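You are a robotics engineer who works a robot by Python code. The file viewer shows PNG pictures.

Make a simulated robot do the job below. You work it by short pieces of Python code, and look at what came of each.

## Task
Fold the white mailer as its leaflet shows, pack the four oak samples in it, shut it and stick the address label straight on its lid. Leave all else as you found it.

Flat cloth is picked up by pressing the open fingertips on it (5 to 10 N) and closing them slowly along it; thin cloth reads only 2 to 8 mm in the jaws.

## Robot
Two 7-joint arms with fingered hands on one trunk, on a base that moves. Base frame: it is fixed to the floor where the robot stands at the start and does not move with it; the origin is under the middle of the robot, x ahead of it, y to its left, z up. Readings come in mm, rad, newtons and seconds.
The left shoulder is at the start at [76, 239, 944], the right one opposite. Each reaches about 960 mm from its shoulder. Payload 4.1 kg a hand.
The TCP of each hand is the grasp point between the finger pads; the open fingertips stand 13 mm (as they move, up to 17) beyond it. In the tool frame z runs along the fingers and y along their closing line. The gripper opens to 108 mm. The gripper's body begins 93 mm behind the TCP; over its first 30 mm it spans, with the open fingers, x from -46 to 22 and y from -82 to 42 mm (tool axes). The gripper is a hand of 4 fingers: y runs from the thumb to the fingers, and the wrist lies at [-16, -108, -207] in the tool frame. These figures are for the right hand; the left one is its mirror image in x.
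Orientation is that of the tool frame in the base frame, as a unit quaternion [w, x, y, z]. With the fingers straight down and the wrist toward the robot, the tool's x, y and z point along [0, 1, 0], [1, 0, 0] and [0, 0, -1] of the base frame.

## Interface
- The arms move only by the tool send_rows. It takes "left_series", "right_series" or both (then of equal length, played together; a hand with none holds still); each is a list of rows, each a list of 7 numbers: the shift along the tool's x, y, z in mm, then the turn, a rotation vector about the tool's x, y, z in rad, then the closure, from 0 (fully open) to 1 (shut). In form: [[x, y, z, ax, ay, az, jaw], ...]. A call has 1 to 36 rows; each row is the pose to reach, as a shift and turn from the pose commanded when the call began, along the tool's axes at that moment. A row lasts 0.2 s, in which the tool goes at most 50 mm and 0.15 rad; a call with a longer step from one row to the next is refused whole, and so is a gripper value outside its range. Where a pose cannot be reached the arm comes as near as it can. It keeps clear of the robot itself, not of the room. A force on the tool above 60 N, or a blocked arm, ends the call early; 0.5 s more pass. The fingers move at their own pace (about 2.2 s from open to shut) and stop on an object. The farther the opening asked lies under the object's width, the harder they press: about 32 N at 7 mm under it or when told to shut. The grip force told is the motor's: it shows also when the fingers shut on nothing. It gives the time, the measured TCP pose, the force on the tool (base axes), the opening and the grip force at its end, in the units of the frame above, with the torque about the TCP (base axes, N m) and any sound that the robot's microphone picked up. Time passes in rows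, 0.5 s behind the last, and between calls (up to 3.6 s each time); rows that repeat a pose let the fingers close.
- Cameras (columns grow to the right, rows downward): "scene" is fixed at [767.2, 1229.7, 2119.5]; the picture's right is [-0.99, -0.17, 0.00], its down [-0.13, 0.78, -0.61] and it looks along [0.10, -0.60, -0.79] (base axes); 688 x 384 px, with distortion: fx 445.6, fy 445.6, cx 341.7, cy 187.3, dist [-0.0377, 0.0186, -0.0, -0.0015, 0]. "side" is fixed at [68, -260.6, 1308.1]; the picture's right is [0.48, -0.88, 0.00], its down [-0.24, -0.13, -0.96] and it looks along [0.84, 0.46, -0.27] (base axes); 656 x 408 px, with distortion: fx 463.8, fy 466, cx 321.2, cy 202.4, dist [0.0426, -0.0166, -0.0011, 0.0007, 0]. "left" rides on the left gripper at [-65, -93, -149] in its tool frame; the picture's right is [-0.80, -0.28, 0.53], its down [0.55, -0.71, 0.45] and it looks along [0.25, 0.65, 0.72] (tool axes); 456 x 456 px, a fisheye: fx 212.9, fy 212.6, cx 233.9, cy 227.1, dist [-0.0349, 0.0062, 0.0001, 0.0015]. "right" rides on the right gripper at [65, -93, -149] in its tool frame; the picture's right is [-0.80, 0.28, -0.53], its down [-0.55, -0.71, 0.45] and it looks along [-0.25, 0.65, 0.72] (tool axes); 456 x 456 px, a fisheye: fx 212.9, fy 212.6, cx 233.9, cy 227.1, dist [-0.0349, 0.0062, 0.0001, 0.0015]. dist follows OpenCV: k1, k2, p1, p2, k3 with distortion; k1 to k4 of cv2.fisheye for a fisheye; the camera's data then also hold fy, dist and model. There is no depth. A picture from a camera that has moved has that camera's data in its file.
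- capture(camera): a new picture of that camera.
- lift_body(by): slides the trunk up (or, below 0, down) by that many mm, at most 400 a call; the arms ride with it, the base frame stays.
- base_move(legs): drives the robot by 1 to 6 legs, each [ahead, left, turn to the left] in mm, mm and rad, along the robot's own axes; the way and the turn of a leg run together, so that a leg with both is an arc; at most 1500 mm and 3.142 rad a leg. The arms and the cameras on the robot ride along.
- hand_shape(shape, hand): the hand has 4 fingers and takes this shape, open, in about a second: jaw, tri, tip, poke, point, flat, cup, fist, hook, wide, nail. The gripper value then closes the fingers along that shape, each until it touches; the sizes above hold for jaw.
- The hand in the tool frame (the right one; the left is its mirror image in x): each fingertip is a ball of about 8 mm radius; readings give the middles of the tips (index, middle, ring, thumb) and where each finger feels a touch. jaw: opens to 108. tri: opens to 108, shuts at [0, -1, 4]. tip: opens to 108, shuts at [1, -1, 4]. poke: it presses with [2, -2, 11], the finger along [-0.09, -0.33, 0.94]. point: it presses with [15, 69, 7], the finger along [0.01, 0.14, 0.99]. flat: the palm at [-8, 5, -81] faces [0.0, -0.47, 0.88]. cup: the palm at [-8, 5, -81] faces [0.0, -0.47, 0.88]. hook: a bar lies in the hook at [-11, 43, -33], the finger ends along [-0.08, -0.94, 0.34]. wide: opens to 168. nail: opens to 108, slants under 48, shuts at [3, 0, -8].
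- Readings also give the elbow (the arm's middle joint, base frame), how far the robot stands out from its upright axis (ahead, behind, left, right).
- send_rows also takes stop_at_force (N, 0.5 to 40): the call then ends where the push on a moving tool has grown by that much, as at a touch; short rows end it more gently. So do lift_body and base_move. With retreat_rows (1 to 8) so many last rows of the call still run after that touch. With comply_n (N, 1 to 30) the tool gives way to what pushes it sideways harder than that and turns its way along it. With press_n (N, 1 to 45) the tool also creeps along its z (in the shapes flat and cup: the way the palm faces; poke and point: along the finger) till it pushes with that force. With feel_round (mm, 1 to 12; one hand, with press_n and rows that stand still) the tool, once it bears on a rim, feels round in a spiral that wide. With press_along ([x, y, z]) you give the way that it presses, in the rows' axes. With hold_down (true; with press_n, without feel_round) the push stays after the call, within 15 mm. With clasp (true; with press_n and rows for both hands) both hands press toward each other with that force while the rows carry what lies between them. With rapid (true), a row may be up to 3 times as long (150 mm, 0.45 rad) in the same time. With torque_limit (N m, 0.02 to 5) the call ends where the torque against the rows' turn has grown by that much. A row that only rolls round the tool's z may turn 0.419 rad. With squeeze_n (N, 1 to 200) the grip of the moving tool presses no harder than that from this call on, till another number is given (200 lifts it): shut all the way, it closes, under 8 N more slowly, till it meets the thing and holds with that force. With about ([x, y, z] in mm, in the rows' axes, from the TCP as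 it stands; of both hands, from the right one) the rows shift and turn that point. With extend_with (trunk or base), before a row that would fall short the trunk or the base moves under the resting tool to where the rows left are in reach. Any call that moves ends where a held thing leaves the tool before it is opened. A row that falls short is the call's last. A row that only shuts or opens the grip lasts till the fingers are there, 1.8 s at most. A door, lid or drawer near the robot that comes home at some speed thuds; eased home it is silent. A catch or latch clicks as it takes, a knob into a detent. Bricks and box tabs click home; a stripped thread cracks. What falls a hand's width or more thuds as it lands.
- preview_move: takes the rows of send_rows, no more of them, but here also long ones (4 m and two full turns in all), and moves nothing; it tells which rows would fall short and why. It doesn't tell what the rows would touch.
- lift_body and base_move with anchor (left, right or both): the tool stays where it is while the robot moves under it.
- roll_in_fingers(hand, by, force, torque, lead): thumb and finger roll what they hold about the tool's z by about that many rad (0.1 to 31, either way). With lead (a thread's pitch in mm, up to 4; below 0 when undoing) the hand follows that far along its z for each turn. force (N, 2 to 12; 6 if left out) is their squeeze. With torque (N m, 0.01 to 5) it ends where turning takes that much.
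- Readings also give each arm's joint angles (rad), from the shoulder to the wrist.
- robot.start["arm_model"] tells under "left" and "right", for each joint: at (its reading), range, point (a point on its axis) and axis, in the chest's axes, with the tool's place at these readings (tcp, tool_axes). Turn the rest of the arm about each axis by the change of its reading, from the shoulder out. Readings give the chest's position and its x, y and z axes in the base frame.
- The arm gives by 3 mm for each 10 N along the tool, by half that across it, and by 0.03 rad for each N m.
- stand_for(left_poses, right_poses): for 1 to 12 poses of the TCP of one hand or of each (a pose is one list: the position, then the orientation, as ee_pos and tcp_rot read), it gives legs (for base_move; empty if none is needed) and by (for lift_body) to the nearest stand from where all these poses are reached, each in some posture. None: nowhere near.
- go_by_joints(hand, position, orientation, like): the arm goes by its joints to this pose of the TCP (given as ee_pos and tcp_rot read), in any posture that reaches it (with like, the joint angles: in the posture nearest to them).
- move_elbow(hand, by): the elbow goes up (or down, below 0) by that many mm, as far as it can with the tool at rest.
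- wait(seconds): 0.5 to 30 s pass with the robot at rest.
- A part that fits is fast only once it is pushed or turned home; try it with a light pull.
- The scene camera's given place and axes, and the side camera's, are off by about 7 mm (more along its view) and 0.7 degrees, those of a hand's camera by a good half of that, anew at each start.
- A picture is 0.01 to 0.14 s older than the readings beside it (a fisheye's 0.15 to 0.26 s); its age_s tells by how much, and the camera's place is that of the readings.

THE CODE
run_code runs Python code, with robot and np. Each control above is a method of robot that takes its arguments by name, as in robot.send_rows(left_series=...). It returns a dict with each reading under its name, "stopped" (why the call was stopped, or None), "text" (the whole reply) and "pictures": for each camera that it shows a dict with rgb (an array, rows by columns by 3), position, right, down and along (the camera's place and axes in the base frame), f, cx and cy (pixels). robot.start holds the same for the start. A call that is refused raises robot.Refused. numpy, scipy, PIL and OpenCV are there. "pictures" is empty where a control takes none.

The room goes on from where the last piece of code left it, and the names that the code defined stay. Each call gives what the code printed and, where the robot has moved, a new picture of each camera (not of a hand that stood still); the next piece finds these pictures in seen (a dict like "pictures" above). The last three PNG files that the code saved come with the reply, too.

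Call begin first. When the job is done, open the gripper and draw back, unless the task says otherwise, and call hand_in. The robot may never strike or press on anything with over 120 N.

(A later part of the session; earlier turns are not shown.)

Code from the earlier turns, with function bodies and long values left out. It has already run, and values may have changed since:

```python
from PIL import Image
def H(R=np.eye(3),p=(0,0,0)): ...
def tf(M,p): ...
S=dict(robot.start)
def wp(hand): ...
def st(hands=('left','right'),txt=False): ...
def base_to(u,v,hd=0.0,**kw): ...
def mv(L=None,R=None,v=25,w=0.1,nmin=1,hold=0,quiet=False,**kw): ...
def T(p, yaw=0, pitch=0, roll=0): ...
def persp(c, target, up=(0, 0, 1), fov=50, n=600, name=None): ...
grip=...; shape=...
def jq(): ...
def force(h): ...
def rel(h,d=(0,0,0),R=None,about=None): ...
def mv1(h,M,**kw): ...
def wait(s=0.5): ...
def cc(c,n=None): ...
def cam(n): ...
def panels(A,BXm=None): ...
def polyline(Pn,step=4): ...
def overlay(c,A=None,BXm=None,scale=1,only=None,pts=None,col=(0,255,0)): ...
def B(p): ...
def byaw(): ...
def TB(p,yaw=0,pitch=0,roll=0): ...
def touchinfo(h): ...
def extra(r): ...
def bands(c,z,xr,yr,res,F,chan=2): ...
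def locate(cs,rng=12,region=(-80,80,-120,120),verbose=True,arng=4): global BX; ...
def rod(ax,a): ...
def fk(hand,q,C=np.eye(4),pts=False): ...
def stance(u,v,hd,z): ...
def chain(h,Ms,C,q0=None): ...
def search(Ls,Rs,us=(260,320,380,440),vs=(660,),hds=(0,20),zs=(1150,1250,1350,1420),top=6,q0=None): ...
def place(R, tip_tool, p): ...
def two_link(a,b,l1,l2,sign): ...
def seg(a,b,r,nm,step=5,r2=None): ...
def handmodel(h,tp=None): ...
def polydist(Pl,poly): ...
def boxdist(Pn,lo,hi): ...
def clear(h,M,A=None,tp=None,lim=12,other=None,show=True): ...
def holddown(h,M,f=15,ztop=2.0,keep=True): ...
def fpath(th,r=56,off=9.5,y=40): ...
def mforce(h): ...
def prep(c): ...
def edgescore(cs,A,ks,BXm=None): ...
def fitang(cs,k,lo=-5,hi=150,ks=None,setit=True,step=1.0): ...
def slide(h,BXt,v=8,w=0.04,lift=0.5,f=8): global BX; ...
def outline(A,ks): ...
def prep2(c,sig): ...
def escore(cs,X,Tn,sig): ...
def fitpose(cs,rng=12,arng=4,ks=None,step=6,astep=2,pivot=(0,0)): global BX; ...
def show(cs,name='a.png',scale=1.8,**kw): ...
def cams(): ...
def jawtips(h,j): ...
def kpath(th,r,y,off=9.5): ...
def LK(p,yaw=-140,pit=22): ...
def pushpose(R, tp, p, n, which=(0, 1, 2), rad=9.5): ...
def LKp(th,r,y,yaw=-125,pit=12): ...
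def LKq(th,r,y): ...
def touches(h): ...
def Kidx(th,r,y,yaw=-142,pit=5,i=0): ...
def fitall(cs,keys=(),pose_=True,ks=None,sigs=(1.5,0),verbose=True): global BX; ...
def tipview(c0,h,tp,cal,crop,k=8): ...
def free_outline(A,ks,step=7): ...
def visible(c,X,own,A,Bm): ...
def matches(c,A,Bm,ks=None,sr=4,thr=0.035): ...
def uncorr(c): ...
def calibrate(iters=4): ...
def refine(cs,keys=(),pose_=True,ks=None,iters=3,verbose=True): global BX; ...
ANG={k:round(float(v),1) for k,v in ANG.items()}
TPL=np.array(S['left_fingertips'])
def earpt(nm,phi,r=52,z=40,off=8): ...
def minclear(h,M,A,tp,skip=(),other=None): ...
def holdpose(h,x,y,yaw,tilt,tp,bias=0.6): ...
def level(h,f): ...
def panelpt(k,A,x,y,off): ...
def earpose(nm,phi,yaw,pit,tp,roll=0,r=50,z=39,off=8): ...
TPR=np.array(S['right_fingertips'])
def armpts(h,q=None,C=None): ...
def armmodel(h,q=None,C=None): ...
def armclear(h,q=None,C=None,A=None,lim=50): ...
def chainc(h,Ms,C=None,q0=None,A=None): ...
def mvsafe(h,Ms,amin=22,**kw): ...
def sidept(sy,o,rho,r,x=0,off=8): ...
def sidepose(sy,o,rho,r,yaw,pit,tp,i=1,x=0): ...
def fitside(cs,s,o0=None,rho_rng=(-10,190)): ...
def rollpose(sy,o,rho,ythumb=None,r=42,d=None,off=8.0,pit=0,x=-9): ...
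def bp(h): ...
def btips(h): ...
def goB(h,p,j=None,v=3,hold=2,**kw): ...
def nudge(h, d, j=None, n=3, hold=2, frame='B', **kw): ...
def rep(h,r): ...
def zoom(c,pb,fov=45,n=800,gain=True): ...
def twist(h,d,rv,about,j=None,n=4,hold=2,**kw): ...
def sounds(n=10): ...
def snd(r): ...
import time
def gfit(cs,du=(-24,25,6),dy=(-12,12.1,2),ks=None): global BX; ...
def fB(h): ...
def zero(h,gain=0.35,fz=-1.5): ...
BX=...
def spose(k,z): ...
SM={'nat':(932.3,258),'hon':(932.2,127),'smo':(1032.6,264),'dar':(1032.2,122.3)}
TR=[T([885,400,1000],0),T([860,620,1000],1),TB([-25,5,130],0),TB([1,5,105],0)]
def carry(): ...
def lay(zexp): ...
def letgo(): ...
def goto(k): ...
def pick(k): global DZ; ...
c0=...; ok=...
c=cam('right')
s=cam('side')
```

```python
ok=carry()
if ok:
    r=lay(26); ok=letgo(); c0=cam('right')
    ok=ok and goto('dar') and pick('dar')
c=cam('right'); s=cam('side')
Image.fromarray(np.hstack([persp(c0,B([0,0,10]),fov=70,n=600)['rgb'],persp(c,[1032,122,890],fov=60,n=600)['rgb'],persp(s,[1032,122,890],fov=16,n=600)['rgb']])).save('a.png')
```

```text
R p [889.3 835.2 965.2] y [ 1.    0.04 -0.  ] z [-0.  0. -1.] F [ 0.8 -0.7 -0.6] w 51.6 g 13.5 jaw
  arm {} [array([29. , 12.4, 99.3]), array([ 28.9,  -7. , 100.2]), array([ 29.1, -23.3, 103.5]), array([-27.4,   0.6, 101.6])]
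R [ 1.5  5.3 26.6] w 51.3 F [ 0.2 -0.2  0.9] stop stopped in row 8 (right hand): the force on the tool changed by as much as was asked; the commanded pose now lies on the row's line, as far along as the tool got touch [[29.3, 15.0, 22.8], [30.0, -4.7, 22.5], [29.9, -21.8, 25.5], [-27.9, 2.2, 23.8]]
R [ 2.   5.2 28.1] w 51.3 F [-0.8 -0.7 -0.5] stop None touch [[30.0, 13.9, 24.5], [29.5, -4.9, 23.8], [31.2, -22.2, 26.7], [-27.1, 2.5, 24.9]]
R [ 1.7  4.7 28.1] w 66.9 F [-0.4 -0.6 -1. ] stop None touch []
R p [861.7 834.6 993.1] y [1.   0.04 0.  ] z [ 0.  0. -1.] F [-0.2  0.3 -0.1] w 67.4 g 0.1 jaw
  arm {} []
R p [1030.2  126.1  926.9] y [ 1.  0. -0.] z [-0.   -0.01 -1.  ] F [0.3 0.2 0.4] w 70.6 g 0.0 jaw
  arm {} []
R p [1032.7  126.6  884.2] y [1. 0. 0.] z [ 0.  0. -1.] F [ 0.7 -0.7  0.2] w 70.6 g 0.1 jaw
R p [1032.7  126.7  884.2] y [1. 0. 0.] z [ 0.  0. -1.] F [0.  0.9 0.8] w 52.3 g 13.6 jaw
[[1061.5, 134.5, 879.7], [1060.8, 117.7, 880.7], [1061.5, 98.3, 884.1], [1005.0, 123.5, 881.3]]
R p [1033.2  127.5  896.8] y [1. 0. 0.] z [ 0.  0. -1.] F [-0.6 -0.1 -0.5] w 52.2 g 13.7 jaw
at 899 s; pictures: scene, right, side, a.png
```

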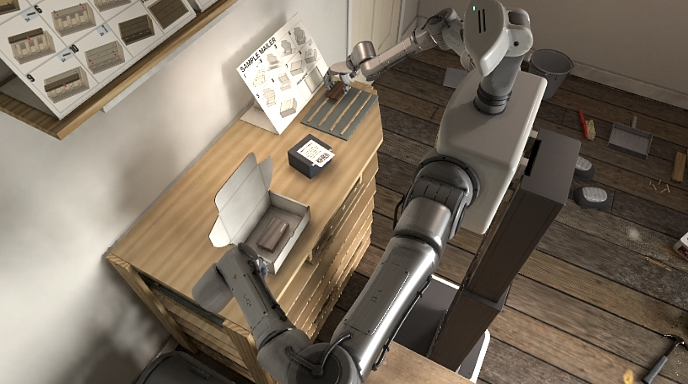

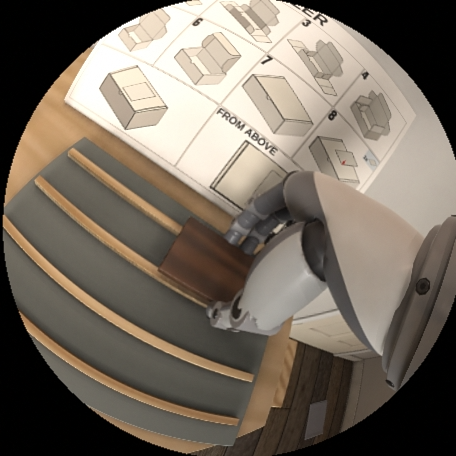

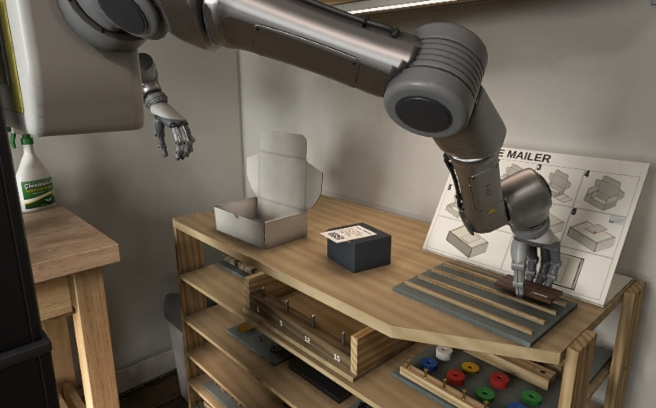

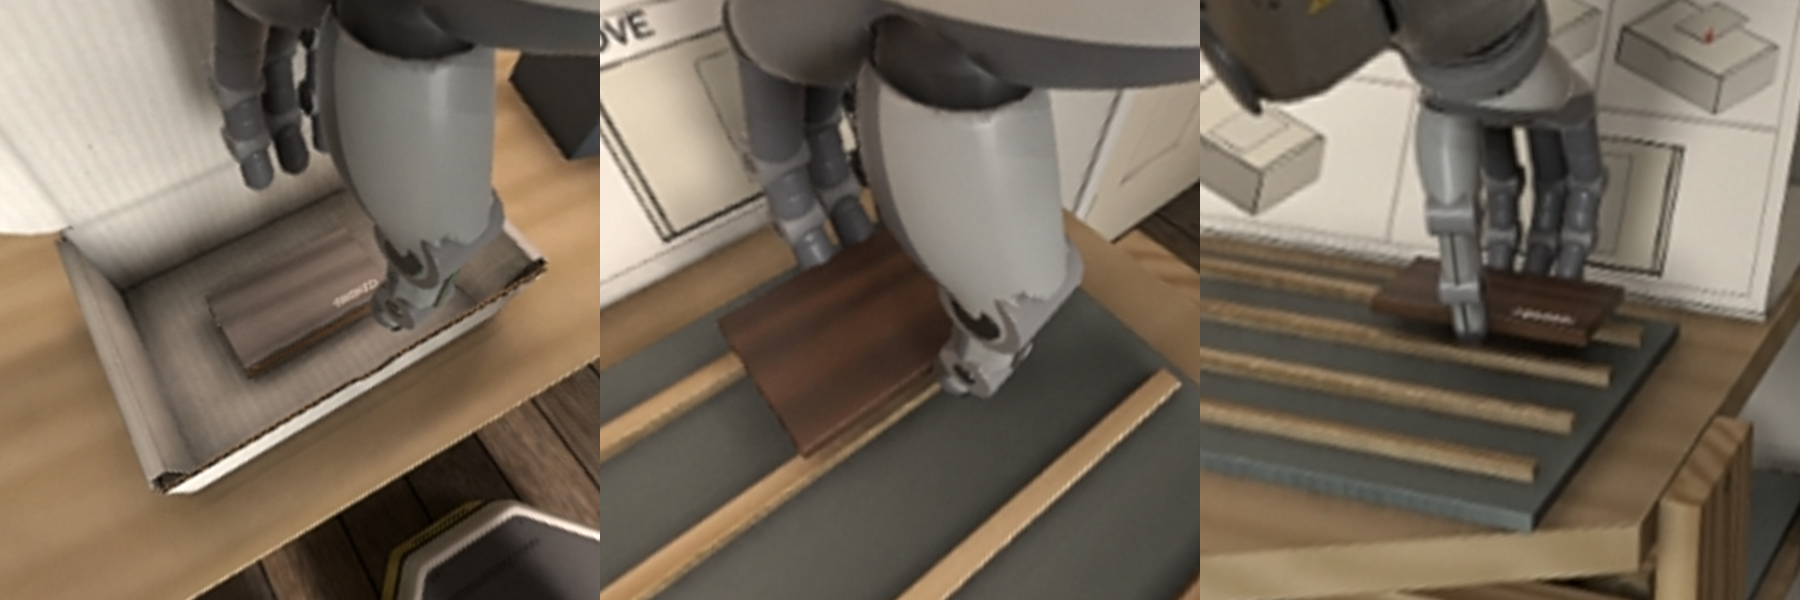

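```python
ok=carry()
if ok:
    r=lay(35); ok=letgo()
    ok=mvsafe('right',[TB([-60,-120,130],10)],v=25)
cs=cams(); refine(cs,['F','K','lid','wL','wR','tuck']); show(cs)
```

```text
R p [889.2 834.7 967.1] y [ 1.    0.04 -0.  ] z [-0.  0. -1.] F [ 0.8 -0.6 -0.5] w 51.9 g 13.9 jaw
  arm {} [array([ 30.3,  12.4, 101.9]), array([ 30.2,  -6.1, 102. ]), array([ 29.3, -25.2, 104.6]), array([-27.1,  -0. , 104.7])]
R [ 1.  5. 34.] w 51.5 F [-0.   0.4  0.7] stop stopped in row 8 (right hand): the force on the tool changed by as much as was asked; the commanded pose now lies on the row's line, as far along as the tool got touch [[29.9, 13.4, 29.8], [29.6, -3.9, 30.5], [29.7, -21.8, 33.0], [-27.7, 2.0, 32.4]]
R [ 2.9  6.4 35.5] w 51.3 F [-0.3 -0.5  0.8] stop None touch [[31.7, 15.1, 31.9], [31.3, -2.5, 31.7], [32.2, -20.9, 34.4], [-25.2, 3.3, 32.9]]
R [ 1.5  5.1 35.8] w 69.6 F [-0.2  0.3  0.6] stop None touch []
R p [861.4 835.5 991.4] y [1.   0.05 0.  ] z [ 0.  0. -1.] F [-0.9 -0.1 -0.2] w 69.6 g 0.0 jaw
  arm {} []
R p [832.2 708.5 991.9] y [0.98 0.21 0.  ] z [ 0.  0. -1.] F [-0.2 -0.7 -0.6] w 69.6 g 0.0 jaw
  arm {} []
refine med 0.5 [127, 98, 177, 110] BX [890.1 832.6] 2.2 {'F': 86.2, 'K': 88.0, 'lid': -3.0, 'wL': 1.0, 'wR': -2.9, 'tuck': 3.9}
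at 921 s; pictures: scene, right, side, a.png
```

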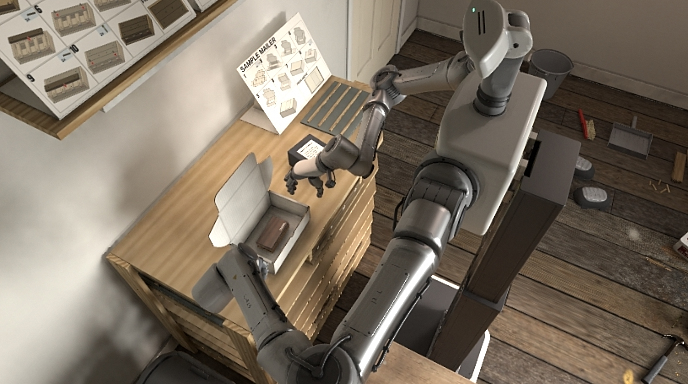

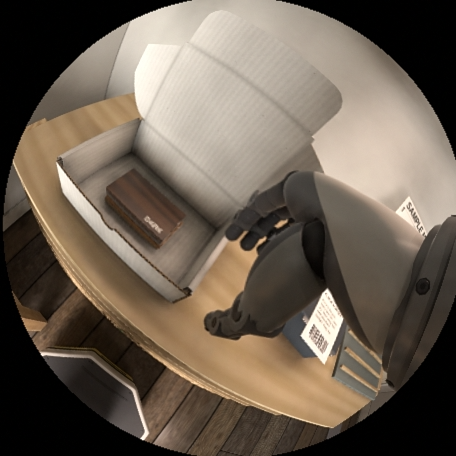

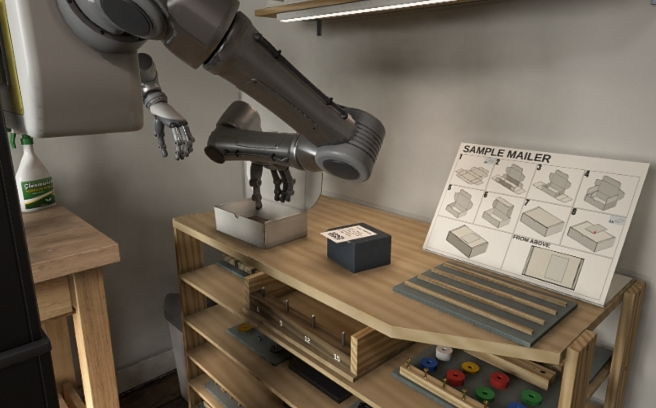

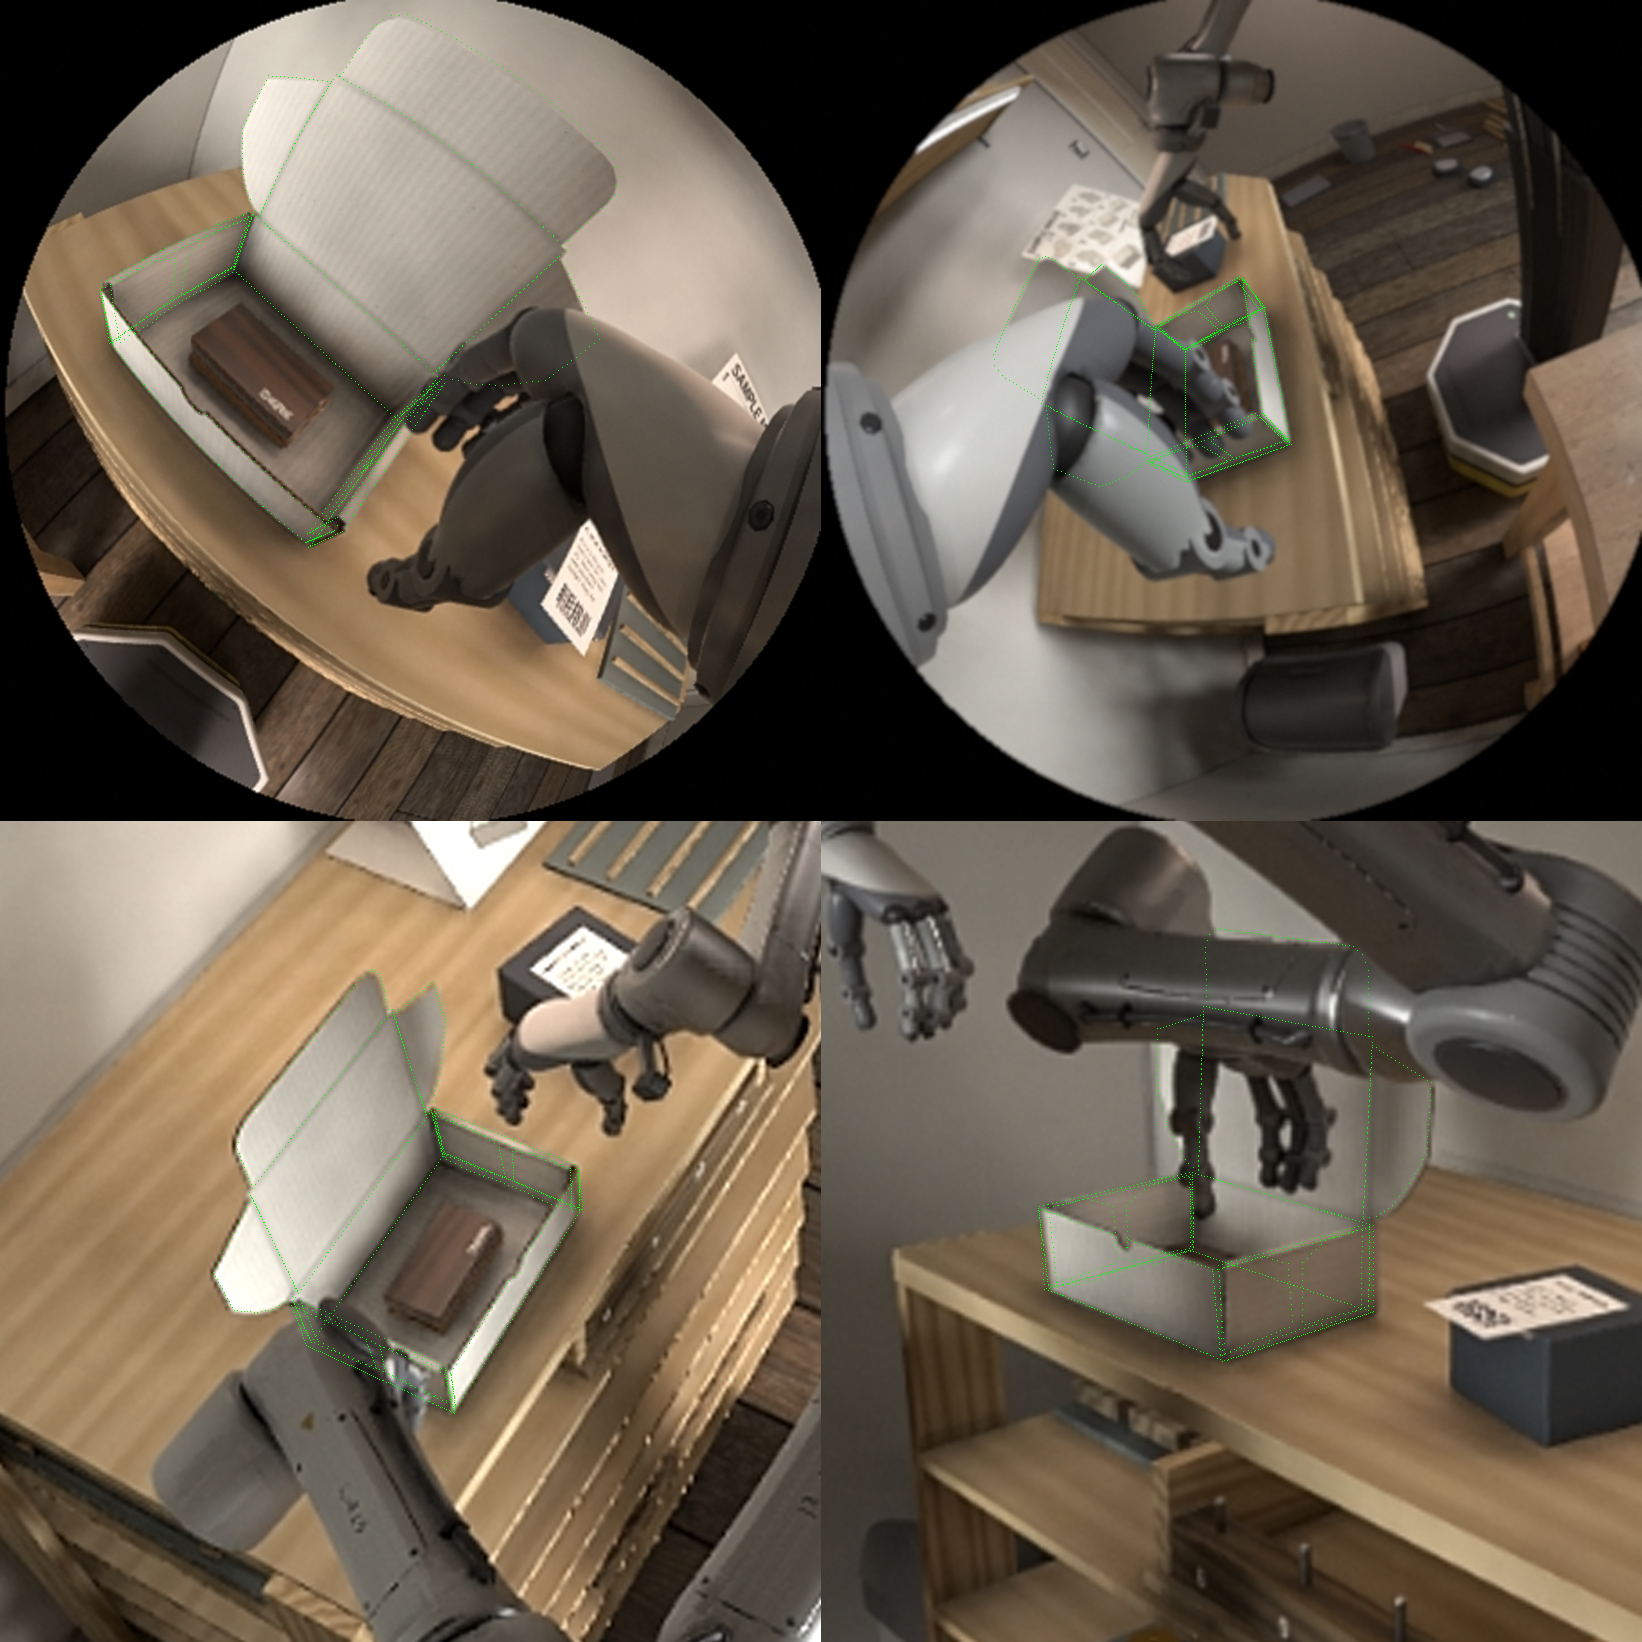

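```python
ANG.update(F=87,K=87.5,lid=-1.5,wL=0,wR=0,tuck=2)
print(TPL,TPR)
def wingpose(sy,a,yaw,pit,d=48,s=97,off=9,roll=0):
    h='left' if sy>0 else 'right'; k='wL' if sy>0 else 'wR'; tp=TPL if sy>0 else TPR
    return BX@place(T([0,0,0],-sy*yaw,pit,roll)[:3,:3],tp[0],panelpt(k,{k:a},d,-sy*s,off))
def tuckhold(h,y,r=14,pit=0):
    p=panelpt('tuck',{},r,y,0); return TB(p,0,pit)
for a in (0,45,90,115,135):
    print('a',a)
    for pit in (10,25,40):
        row=[]
        for yaw in (20,35,50,65,80,95,110):
            c,k=minclear('right',wingpose(-1,a,yaw,pit),{**ANG,'wR':a},TPR,skip=('idx-wR',))
            o=clear('right',wingpose(-1,a,yaw,pit),{**ANG,'wR':a},TPR,lim=5,show=False)
            row.append('%3d:%3d/%4.1f'%(yaw,c,o.get('idx-wR',9)))
        print('  ',pit,' '.join(row))
```

```text
[[-15.9  66.8  -0.6]
 [ 10.8  -7.7 -60.9]
 [ 27.2 -10.5 -67.6]
 [-10.2  34.7 -28.9]] [[ 15.3  67.7   0.5]
 [-11.2  -7.3 -60.7]
 [-27.6 -10.1 -67.2]
 [ 10.6  34.1 -29.5]]
a 0
   10  20: 18/-9.7  35: 15/-9.0  50: 13/-9.6  65: 14/-7.7  80: 16/-3.9  95: 19/-0.1 110: 23/ 0.0
   25  20: 22/-8.2  35: 19/-9.0  50: 18/-9.0  65: 18/-7.5  80: 20/-3.4  95: 24/ 0.0 110: -4/ 0.0
   40  20: 23/-9.4  35: 20/-8.1  50: 19/-9.6  65: 20/-6.4  80: 22/-2.8  95: 26/ 0.0 110:-28/ 0.0
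a 45
   10  20: 15/-7.1  35: 17/-3.3  50: 20/ 0.0  65: 24/ 0.0  80: 28/ 0.0  95: 32/ 0.0 110: 35/ 0.0
   25  20: 19/-7.0  35: 21/-2.9  50: 24/ 0.0  65: 28/ 0.0  80: 32/ 0.0  95: 36/ 0.0 110: 24/ 0.0
   40  20: 20/-6.2  35: 22/-2.7  50: 26/ 0.0  65: 30/ 0.0  80: 34/ 0.0  95: 38/ 0.0 110:  4/ 0.0
a 90
   10  20: 25/ 0.0  35: 29/ 0.0  50: 33/ 0.0  65: 36/ 0.0  80: 38/ 0.0  95: 37/ 0.0 110: 34/ 0.0
   25  20: 29/ 0.0  35: 33/ 0.0  50: 37/ 0.0  65: 39/ 0.0  80: 39/ 0.0  95: 39/ 0.0 110: 38/ 0.0
   40  20: 30/ 0.0  35: 34/ 0.0  50: 38/ 0.0  65: 39/ 0.0  80: 39/ 0.0  95: 39/ 0.0 110: 38/ 0.0
a 115
   10  20: 32/ 0.0  35: 36/ 0.0  50: 38/ 0.0  65: 38/ 0.0  80: 36/ 0.0  95: 28/ 0.0 110: 15/ 0.0
   25  20: 36/ 0.0  35: 38/ 0.0  50: 38/ 0.0  65: 38/ 0.0  80: 38/ 0.0  95: 33/ 0.0 110: 20/ 0.0
   40  20: 37/ 0.0  35: 38/ 0.0  50: 38/ 0.0  65: 38/ 0.0  80: 38/ 0.0  95: 35/ 0.0 110: 22/ 0.0
a 135
   10  20: 31/-0.0  35: 31/-0.0  50: 31/ 0.0  65: 31/-0.0  80: 24/ 0.0  95: 12/-0.0 110:  0/-0.0
   25  20: 31/ 0.0  35: 31/ 0.0  50: 31/-0.0  65: 31/ 0.0  80: 29/-0.0  95: 17/-0.0 110:  5/-0.0
   40  20: 31/-0.0  35: 31/-0.0  50: 31/ 0.0  65: 31/-0.0  80: 30/-0.0  95: 18/-0.0 110:  7/ 0.0
at 921 s; pictures: none, as the robot has not moved
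```

```python
WP=[(-12,95),(0,95),(20,92),(45,85),(70,77),(90,70),(110,65),(128,60)]
WR=[wingpose(-1,a,y,20) for a,y in WP]; WL=[wingpose(1,a,y,20) for a,y in WP]
HL=tuckhold('left',45); HR=tuckhold('right',-45)
print(HL[:3,3],HR[:3,3],WR[1][:3,3],WL[1][:3,3])
t0=time.time()
print('right wing'); res=search([H(p=(0,0,70))@HL,HL],[WR[0],WR[3],WR[7]],us=(340,420),vs=(650,),hds=(0,20),zs=(1330,1420),top=8)
print('left wing'); res=search([WL[0],WL[3],WL[7]],[H(p=(0,0,70))@HR,HR],us=(340,420),vs=(650,),hds=(0,20),zs=(1330,1420),top=8)
print(time.time()-t0)
```

```text
[ 975.496  880.924 1090.672] [ 978.958  790.991 1090.672] [1011.425  622.903 1005.984] [ 995.484 1049.761 1005.258]
right wing
(340, 650, 20, 1420, array([0.66, 0.37]), array([1314., 1270.]))
(340, 650, 20, 1330, array([0.61, 0.33]), array([1313., 1261.]))
(340, 650, 0, 1330, array([0.31, 0.37]), array([1326., 1240.]))
(340, 650, 0, 1420, array([0.36, 0.27]), array([1330., 1259.]))
(420, 650, 20, 1420, array([0.38, 0.26]), array([1313., 1247.]))
(420, 650, 20, 1330, array([0.32, 0.14]), array([1321., 1246.]))
(420, 650, 0, 1420, array([0.11, 0.47]), array([1330., 1240.]))
(420, 650, 0, 1330, array([0.05, 0.33]), array([1331., 1221.]))
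left wing
(420, 650, 0, 1420, array([0.44, 0.5 ]), array([1200., 1361.]))
(420, 650, 0, 1330, array([0.32, 0.54]), array([1153., 1382.]))
(340, 650, 0, 1330, array([0.3 , 0.64]), array([1137., 1355.]))
(420, 650, 20, 1330, array([0.32, 0.24]), array([1140., 1387.]))
(340, 650, 0, 1420, array([-0.03,  0.61]), array([1182., 1344.]))
(340, 650, 20, 1420, array([-41.81,   0.49]), array([1312., 1354.]))
(340, 650, 20, 1330, array([-42.01,   0.45]), array([1295., 1366.]))
(420, 650, 20, 1420, array([-42.92,   0.29]), array([1297., 1364.]))
3.4466824531555176
at 921 s; pictures: none, as the robot has not moved
```

```python
C=stance(385,650,5,1400)
LW=[T([830,1030,1150],-45),H(p=(-30,30,90))@HL,H(p=(0,0,85))@HL,HL]
Rpre=H(p=(10,-70,10))@WR[0]
RW=[T([880,600,1010],50,10),T([970,540,1030],85,20),Rpre]+WR
chainc('left',LW,C); print(); chainc('right',RW,C)
for M in RW: clear('right',M,None,TPR,lim=25)
print(); chainc('left',[H(p=(10,70,10))@WL[0]]+WL,C); chainc('right',[H(p=(0,0,85))@HR,HR],C)
```

```text
[ 0.17  1.53 -0.3   2.36  1.47 -0.85 -0.02] 0.15 0.0 [ 461. 1277. 1385.] {}
[ 1.09  1.22 -1.22  2.36  0.76 -1.32  1.44] 0.16 0.0 [ 661. 1217. 1394.] {}
[ 1.19  1.12 -1.31  2.26  0.76 -1.31  1.48] 0.25 0.0 [ 699. 1191. 1399.] {}
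[ 0.99  1.03 -1.3   2.18  0.55 -1.28  1.47] 0.34 0.0 [ 691. 1184. 1326.] {}

[ 0.68  1.   -1.38  2.27  0.14 -0.8   1.01] 0.25 0.0 [ 718.  155. 1240.] {}
[ 0.98  1.11 -1.58  1.63 -0.31  0.5   1.3 ] 0.89 0.0 [ 759.  150. 1334.] {}
[ 0.93  0.85 -1.32  1.13 -0.58  0.97  1.36] 1.03 0.0 [ 796.  221. 1272.] {'fore-leaf': 36, 'wristbox-leaf': 20}
[ 0.93  0.74 -1.28  1.14 -0.69  0.89  1.47] 1.1 0.0 [ 806.  257. 1250.] {'fore-leaf': 38, 'wristbox-leaf': 25}
[ 0.91  0.76 -1.27  1.18 -0.71  0.88  1.49] 1.13 0.0 [ 801.  248. 1249.] {'fore-leaf': 46, 'wristbox-leaf': 34}
[ 0.87  0.82 -1.26  1.31 -0.75  0.78  1.56] 1.2 0.0 [ 788.  226. 1250.] {}
[ 0.85  0.89 -1.31  1.5  -0.78  0.55  1.69] 1.01 0.0 [ 774.  201. 1259.] {}
[ 0.95  0.95 -1.54  1.7  -0.65  0.21  1.7 ] 0.82 0.0 [ 782.  191. 1292.] {}
[ 0.99  0.95 -1.67  1.88 -0.28 -0.1   1.41] 0.64 0.0 [ 788.  194. 1301.] {}
[ 0.88  0.91 -1.54  1.99  0.04 -0.33  1.06] 0.52 0.0 [ 773.  197. 1263.] {}
[ 0.73  0.83 -1.37  2.04  0.16 -0.52  0.88] 0.47 0.0 [ 751.  209. 1213.] {}
r {}
r {}
r {'wrist-leaf': 20.7}
r {'idx-wR': 9.8}
r {'thumb-wR': 22.7, 'idx-wR': 0.0}
r {'thumb-wR': 19.0, 'idx-wR': -2.8}
r {'idx-wR': 18.6, 'mid-wR': 24.8}
r {'ring-wR': 23.9}
r {'ring-wR': 23.6}
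r {'ring-wR': 24.4}
r {}

[ 0.97  0.68 -0.19  0.42  1.57 -1.89 -1.9 ] 0.12 14.5 [ 752. 1102. 1283.] {}
[ 0.82  0.77 -0.5   0.84  1.96 -1.65 -1.67] 0.35 0.0 [ 708. 1132. 1247.] {}
[ 0.78  0.8  -0.5   0.91  1.98 -1.64 -1.65] 0.37 0.0 [ 695. 1143. 1244.] {}
[ 0.68  0.86 -0.46  1.1   2.   -1.56 -1.55] 0.45 0.0 [ 659. 1167. 1232.] {}
[ 0.5   0.9  -0.34  1.37  1.95 -1.43 -1.38] 0.58 0.0 [ 603. 1187. 1209.] {}
[ 0.33  0.91 -0.24  1.6   1.87 -1.29 -1.19] 0.72 0.0 [ 553. 1194. 1188.] {}
[ 0.23  0.91 -0.2   1.76  1.77 -1.15 -1.04] 0.75 0.0 [ 519. 1195. 1175.] {}
[ 0.17  0.9  -0.21  1.87  1.67 -1.05 -0.9 ] 0.64 0.0 [ 501. 1193. 1168.] {}
[ 0.13  0.89 -0.23  1.95  1.55 -0.96 -0.76] 0.56 0.0 [ 490. 1190. 1162.] {}
[ 1.63  0.46 -1.59  1.93  0.93 -1.46  1.96] 0.55 0.0 [ 884.  435. 1452.] {}
[ 1.41  0.39 -1.59  1.85  0.73 -1.48  1.93] 0.52 0.0 [ 880.  435. 1360.] {}
at 921 s; pictures: none, as the robot has not moved
```

```python
ok=mvsafe('right',[T([830,600,1000],40)],v=25)
base_to(385,650,np.radians(5)); st()
shape('right','point')
ok=mvsafe('left',[(LW[0],0.62),LW[1],LW[2]],v=25); jq()
cs=cams(); refine(cs,['lid','tuck'],pose_=False); show(cs)
print(btips('left').tolist(), panelpt('tuck',{},66,45,0))
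```

```text
R p [832.1 602.3 999.8] y [ 0.77  0.64 -0.  ] z [ 0.   -0.01 -1.  ] F [-0.2 -0.3  0.6] w 69.6 g 0.1 jaw
  arm {} []
base uv [386.1 653. ] 0.084 None
L p [ 761.9 1117.2 1071.9] y [ 0.35 -0.94 -0.  ] z [-0.  0. -1.] F [ 0.6 -0.2 -0.1] w 46.5 g 0.0 jaw
R p [877.9 652.7 999. ] y [ 0.71  0.7  -0.01] z [-0.01 -0.   -1.  ] F [-0.5 -0.6  0.4] w 69.6 g 0.0 jaw
L p [ 974.8  880.8 1175.4] y [1.   0.04 0.  ] z [ 0.  0. -1.] F [-0.1 -1.2 -0.7] w 39.7 g 0.1 jaw
  arm {} []
left [ 0.81  0.86 -0.78  2.23  0.66 -1.65  1.16] elbow [ 686. 1155. 1255.]
right [ 0.93  0.83 -1.55  2.22  0.31 -1.05  1.19] elbow [ 788.  231. 1260.]
chest [ 391.  652. 1401.]
refine med 0.95 [112, 171, 149, 118] BX [890.1 832.6] 2.2 {'lid': -4.2, 'tuck': 2.4}
[[114.8, 35.2, 310.6], [114.3, 55.2, 309.9], [114.9, 71.8, 314.2], [57.6, 46.9, 310.7]] [ 98.383  45.    280.86 ]
at 933 s; pictures: scene, right, left, side, a.png
```

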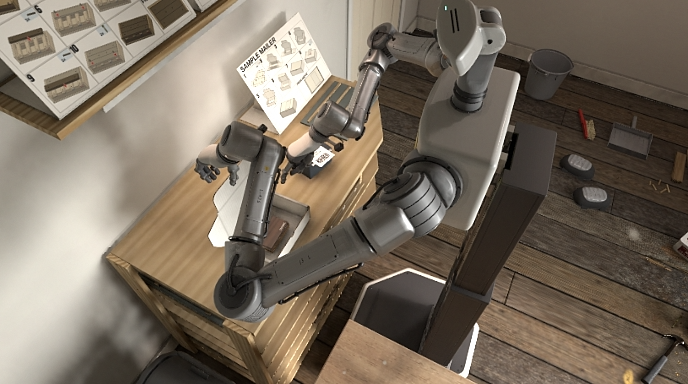

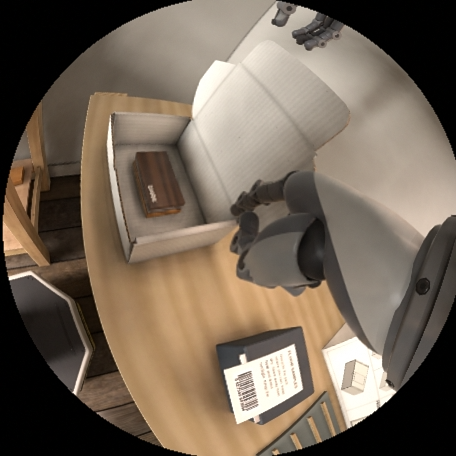

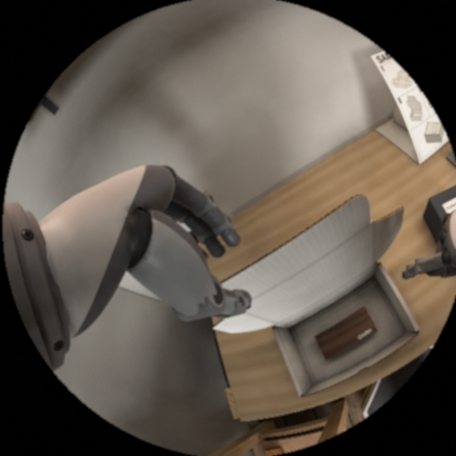

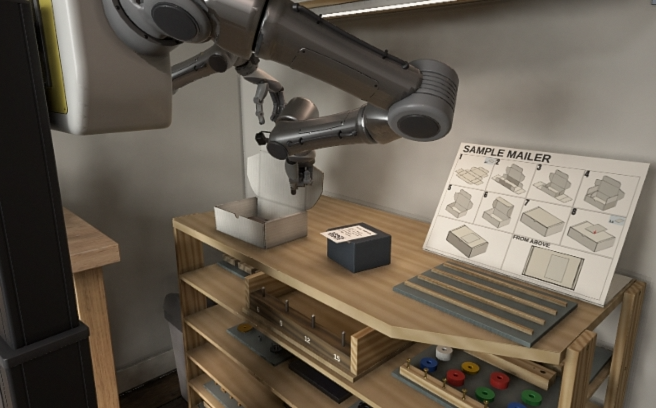

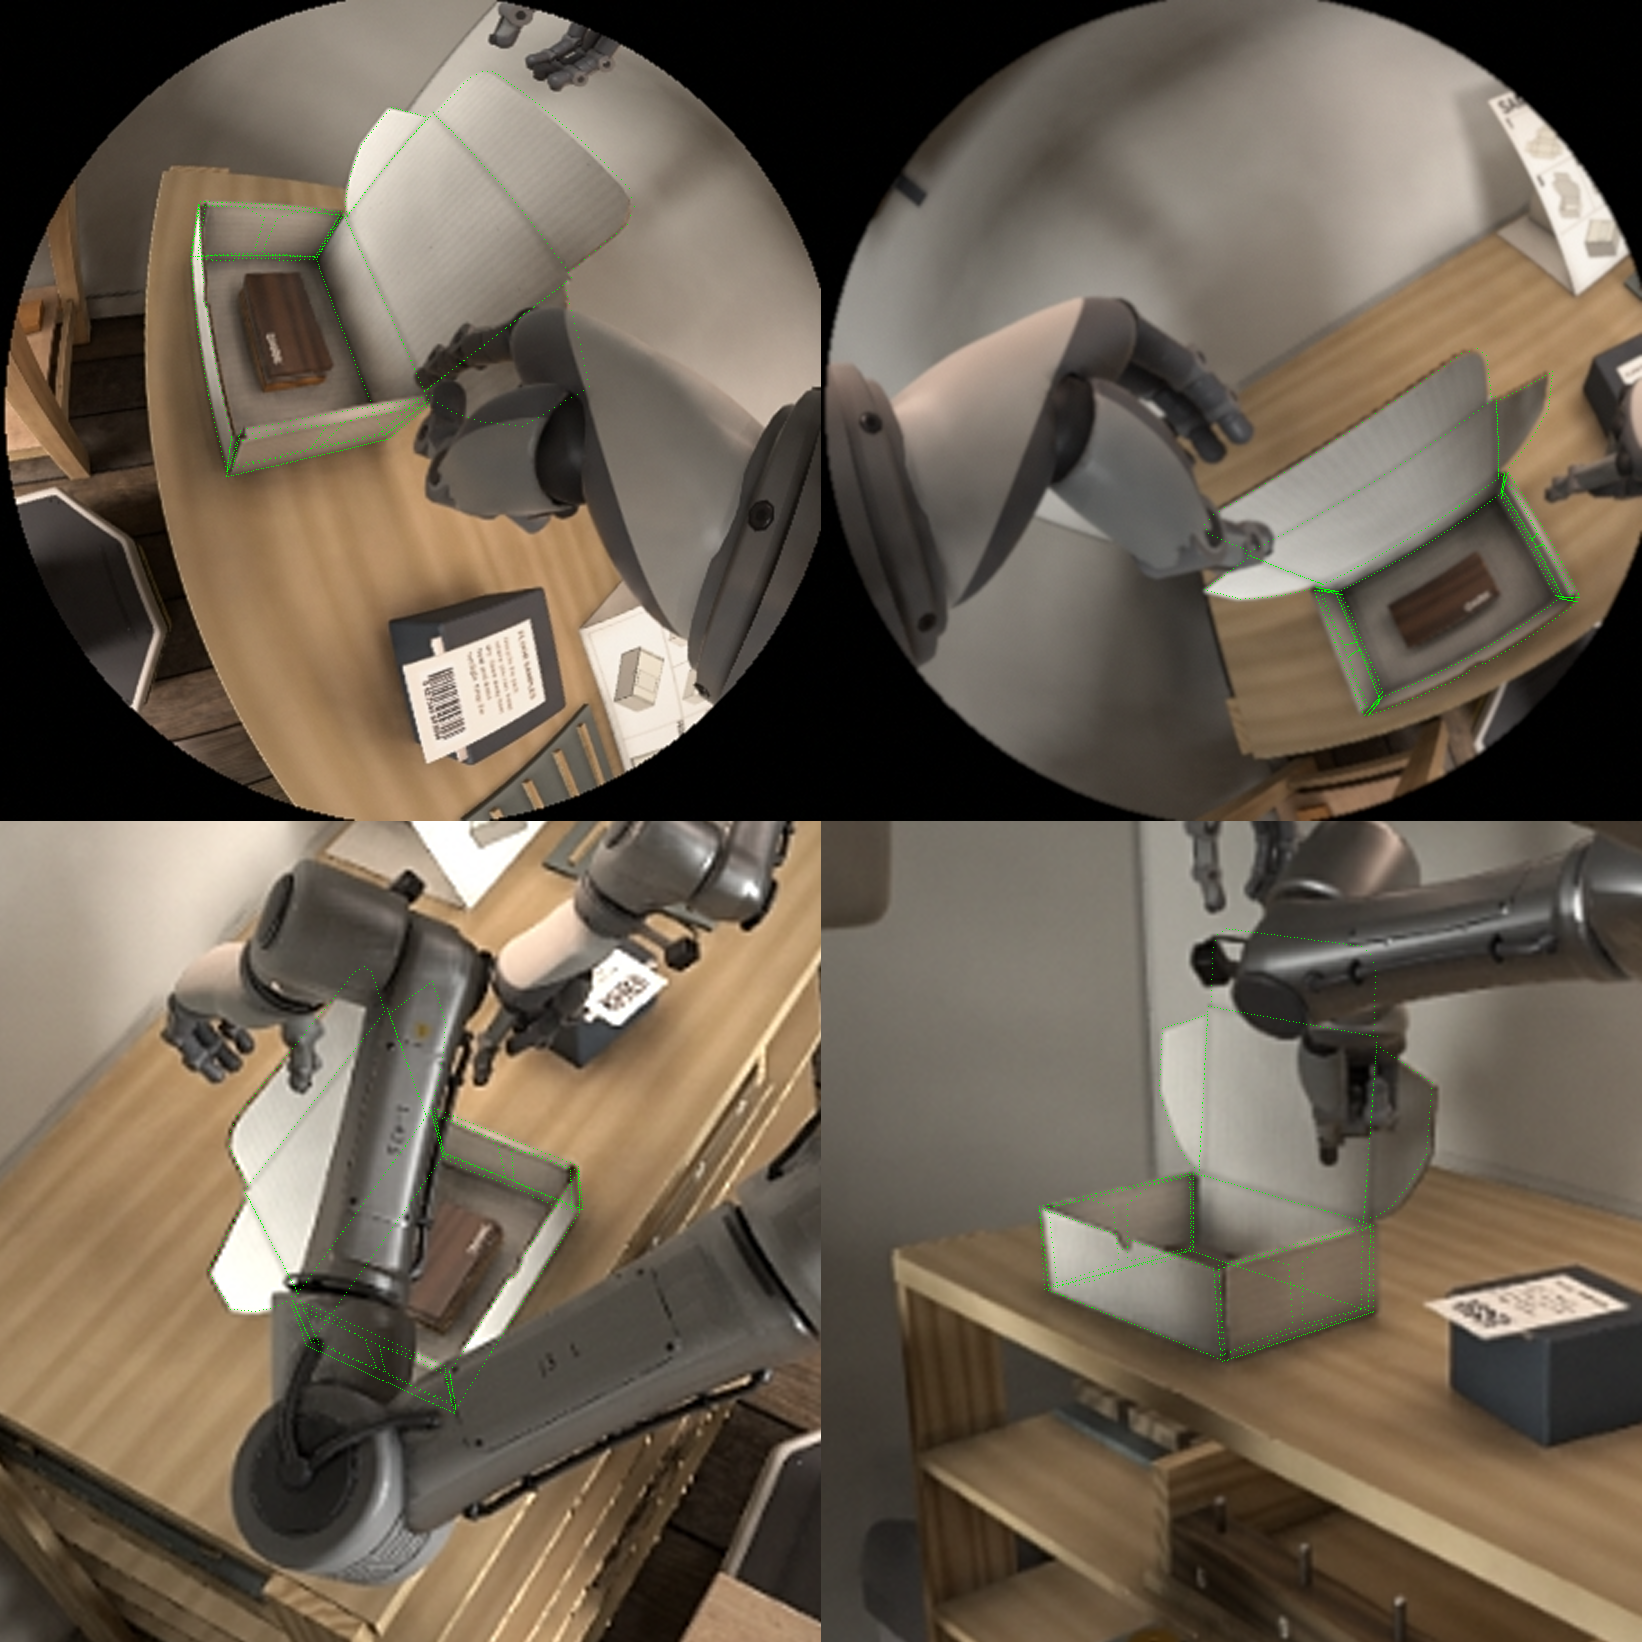

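```python
ANG.update(lid=-3,tuck=2)
HL=tuckhold('left',45,r=16)
r=mv(L=[H(p=(2,0,70))@HL,HL],v=8,stop_at_force=4); print(touches('left'))
if not r['stopped']:
    r=grip('left',1.0,4,squeeze_n=25); rep('left',r)
    cs=cams(); refine(cs,['lid','tuck'])
    WR=[wingpose(-1,a,y,20) for a,y in WP]; Rpre=H(p=(5,-55,10))@WR[0]
    print(S['right_fingertips'])
    ok=mvsafe('right',[T([880,590,1015],50,10),T([970,540,1030],85,20),Rpre],amin=10,v=22); jq()
    cs=cams(); show(cs)
```

```text
L p [ 980.   883.4 1091.8] y [ 1.    0.04 -0.  ] z [-0. -0. -1.] F [-0.1  0.5 -0.3] w 39.7 g 0.1 jaw
[]
L [ 92.5  47.  230.8] w 0.0 F [-1.  -0.3  0. ] stop None touch [[93.8, 36.4, 227.9], [92.5, 57.5, 228.0], [92.0, 74.5, 231.1], [89.7, 45.8, 227.6]]
refine med 0.77 [117, 143, 145, 112] BX [895.6 828.2] 5.66 {'lid': -3.1, 'tuck': 3.7}
[[15.3, 67.8, -0.4], [-11.2, -7.6, -60.3], [-26.5, -11.0, -68.9], [11.2, 34.4, -29.5]]
R p [1048.1  576.2 1015.4] y [-0.17  0.92  0.34] z [-0.06  0.34 -0.94] F [-0.3  0.5 -0.1] w 103.9 g 0.2 point
  arm {'fore-leaf': 47, 'wristbox-leaf': 12} []
left [ 0.7   0.83 -0.88  2.14  0.49 -1.5   1.15] elbow [ 659. 1154. 1222.]
right [ 1.36  0.79 -2.15  1.19  0.29  0.9   0.86] elbow [ 852.  279. 1381.]
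chest [ 390.  651. 1402.]
at 946 s; pictures: scene, right, left, side, a.png
```

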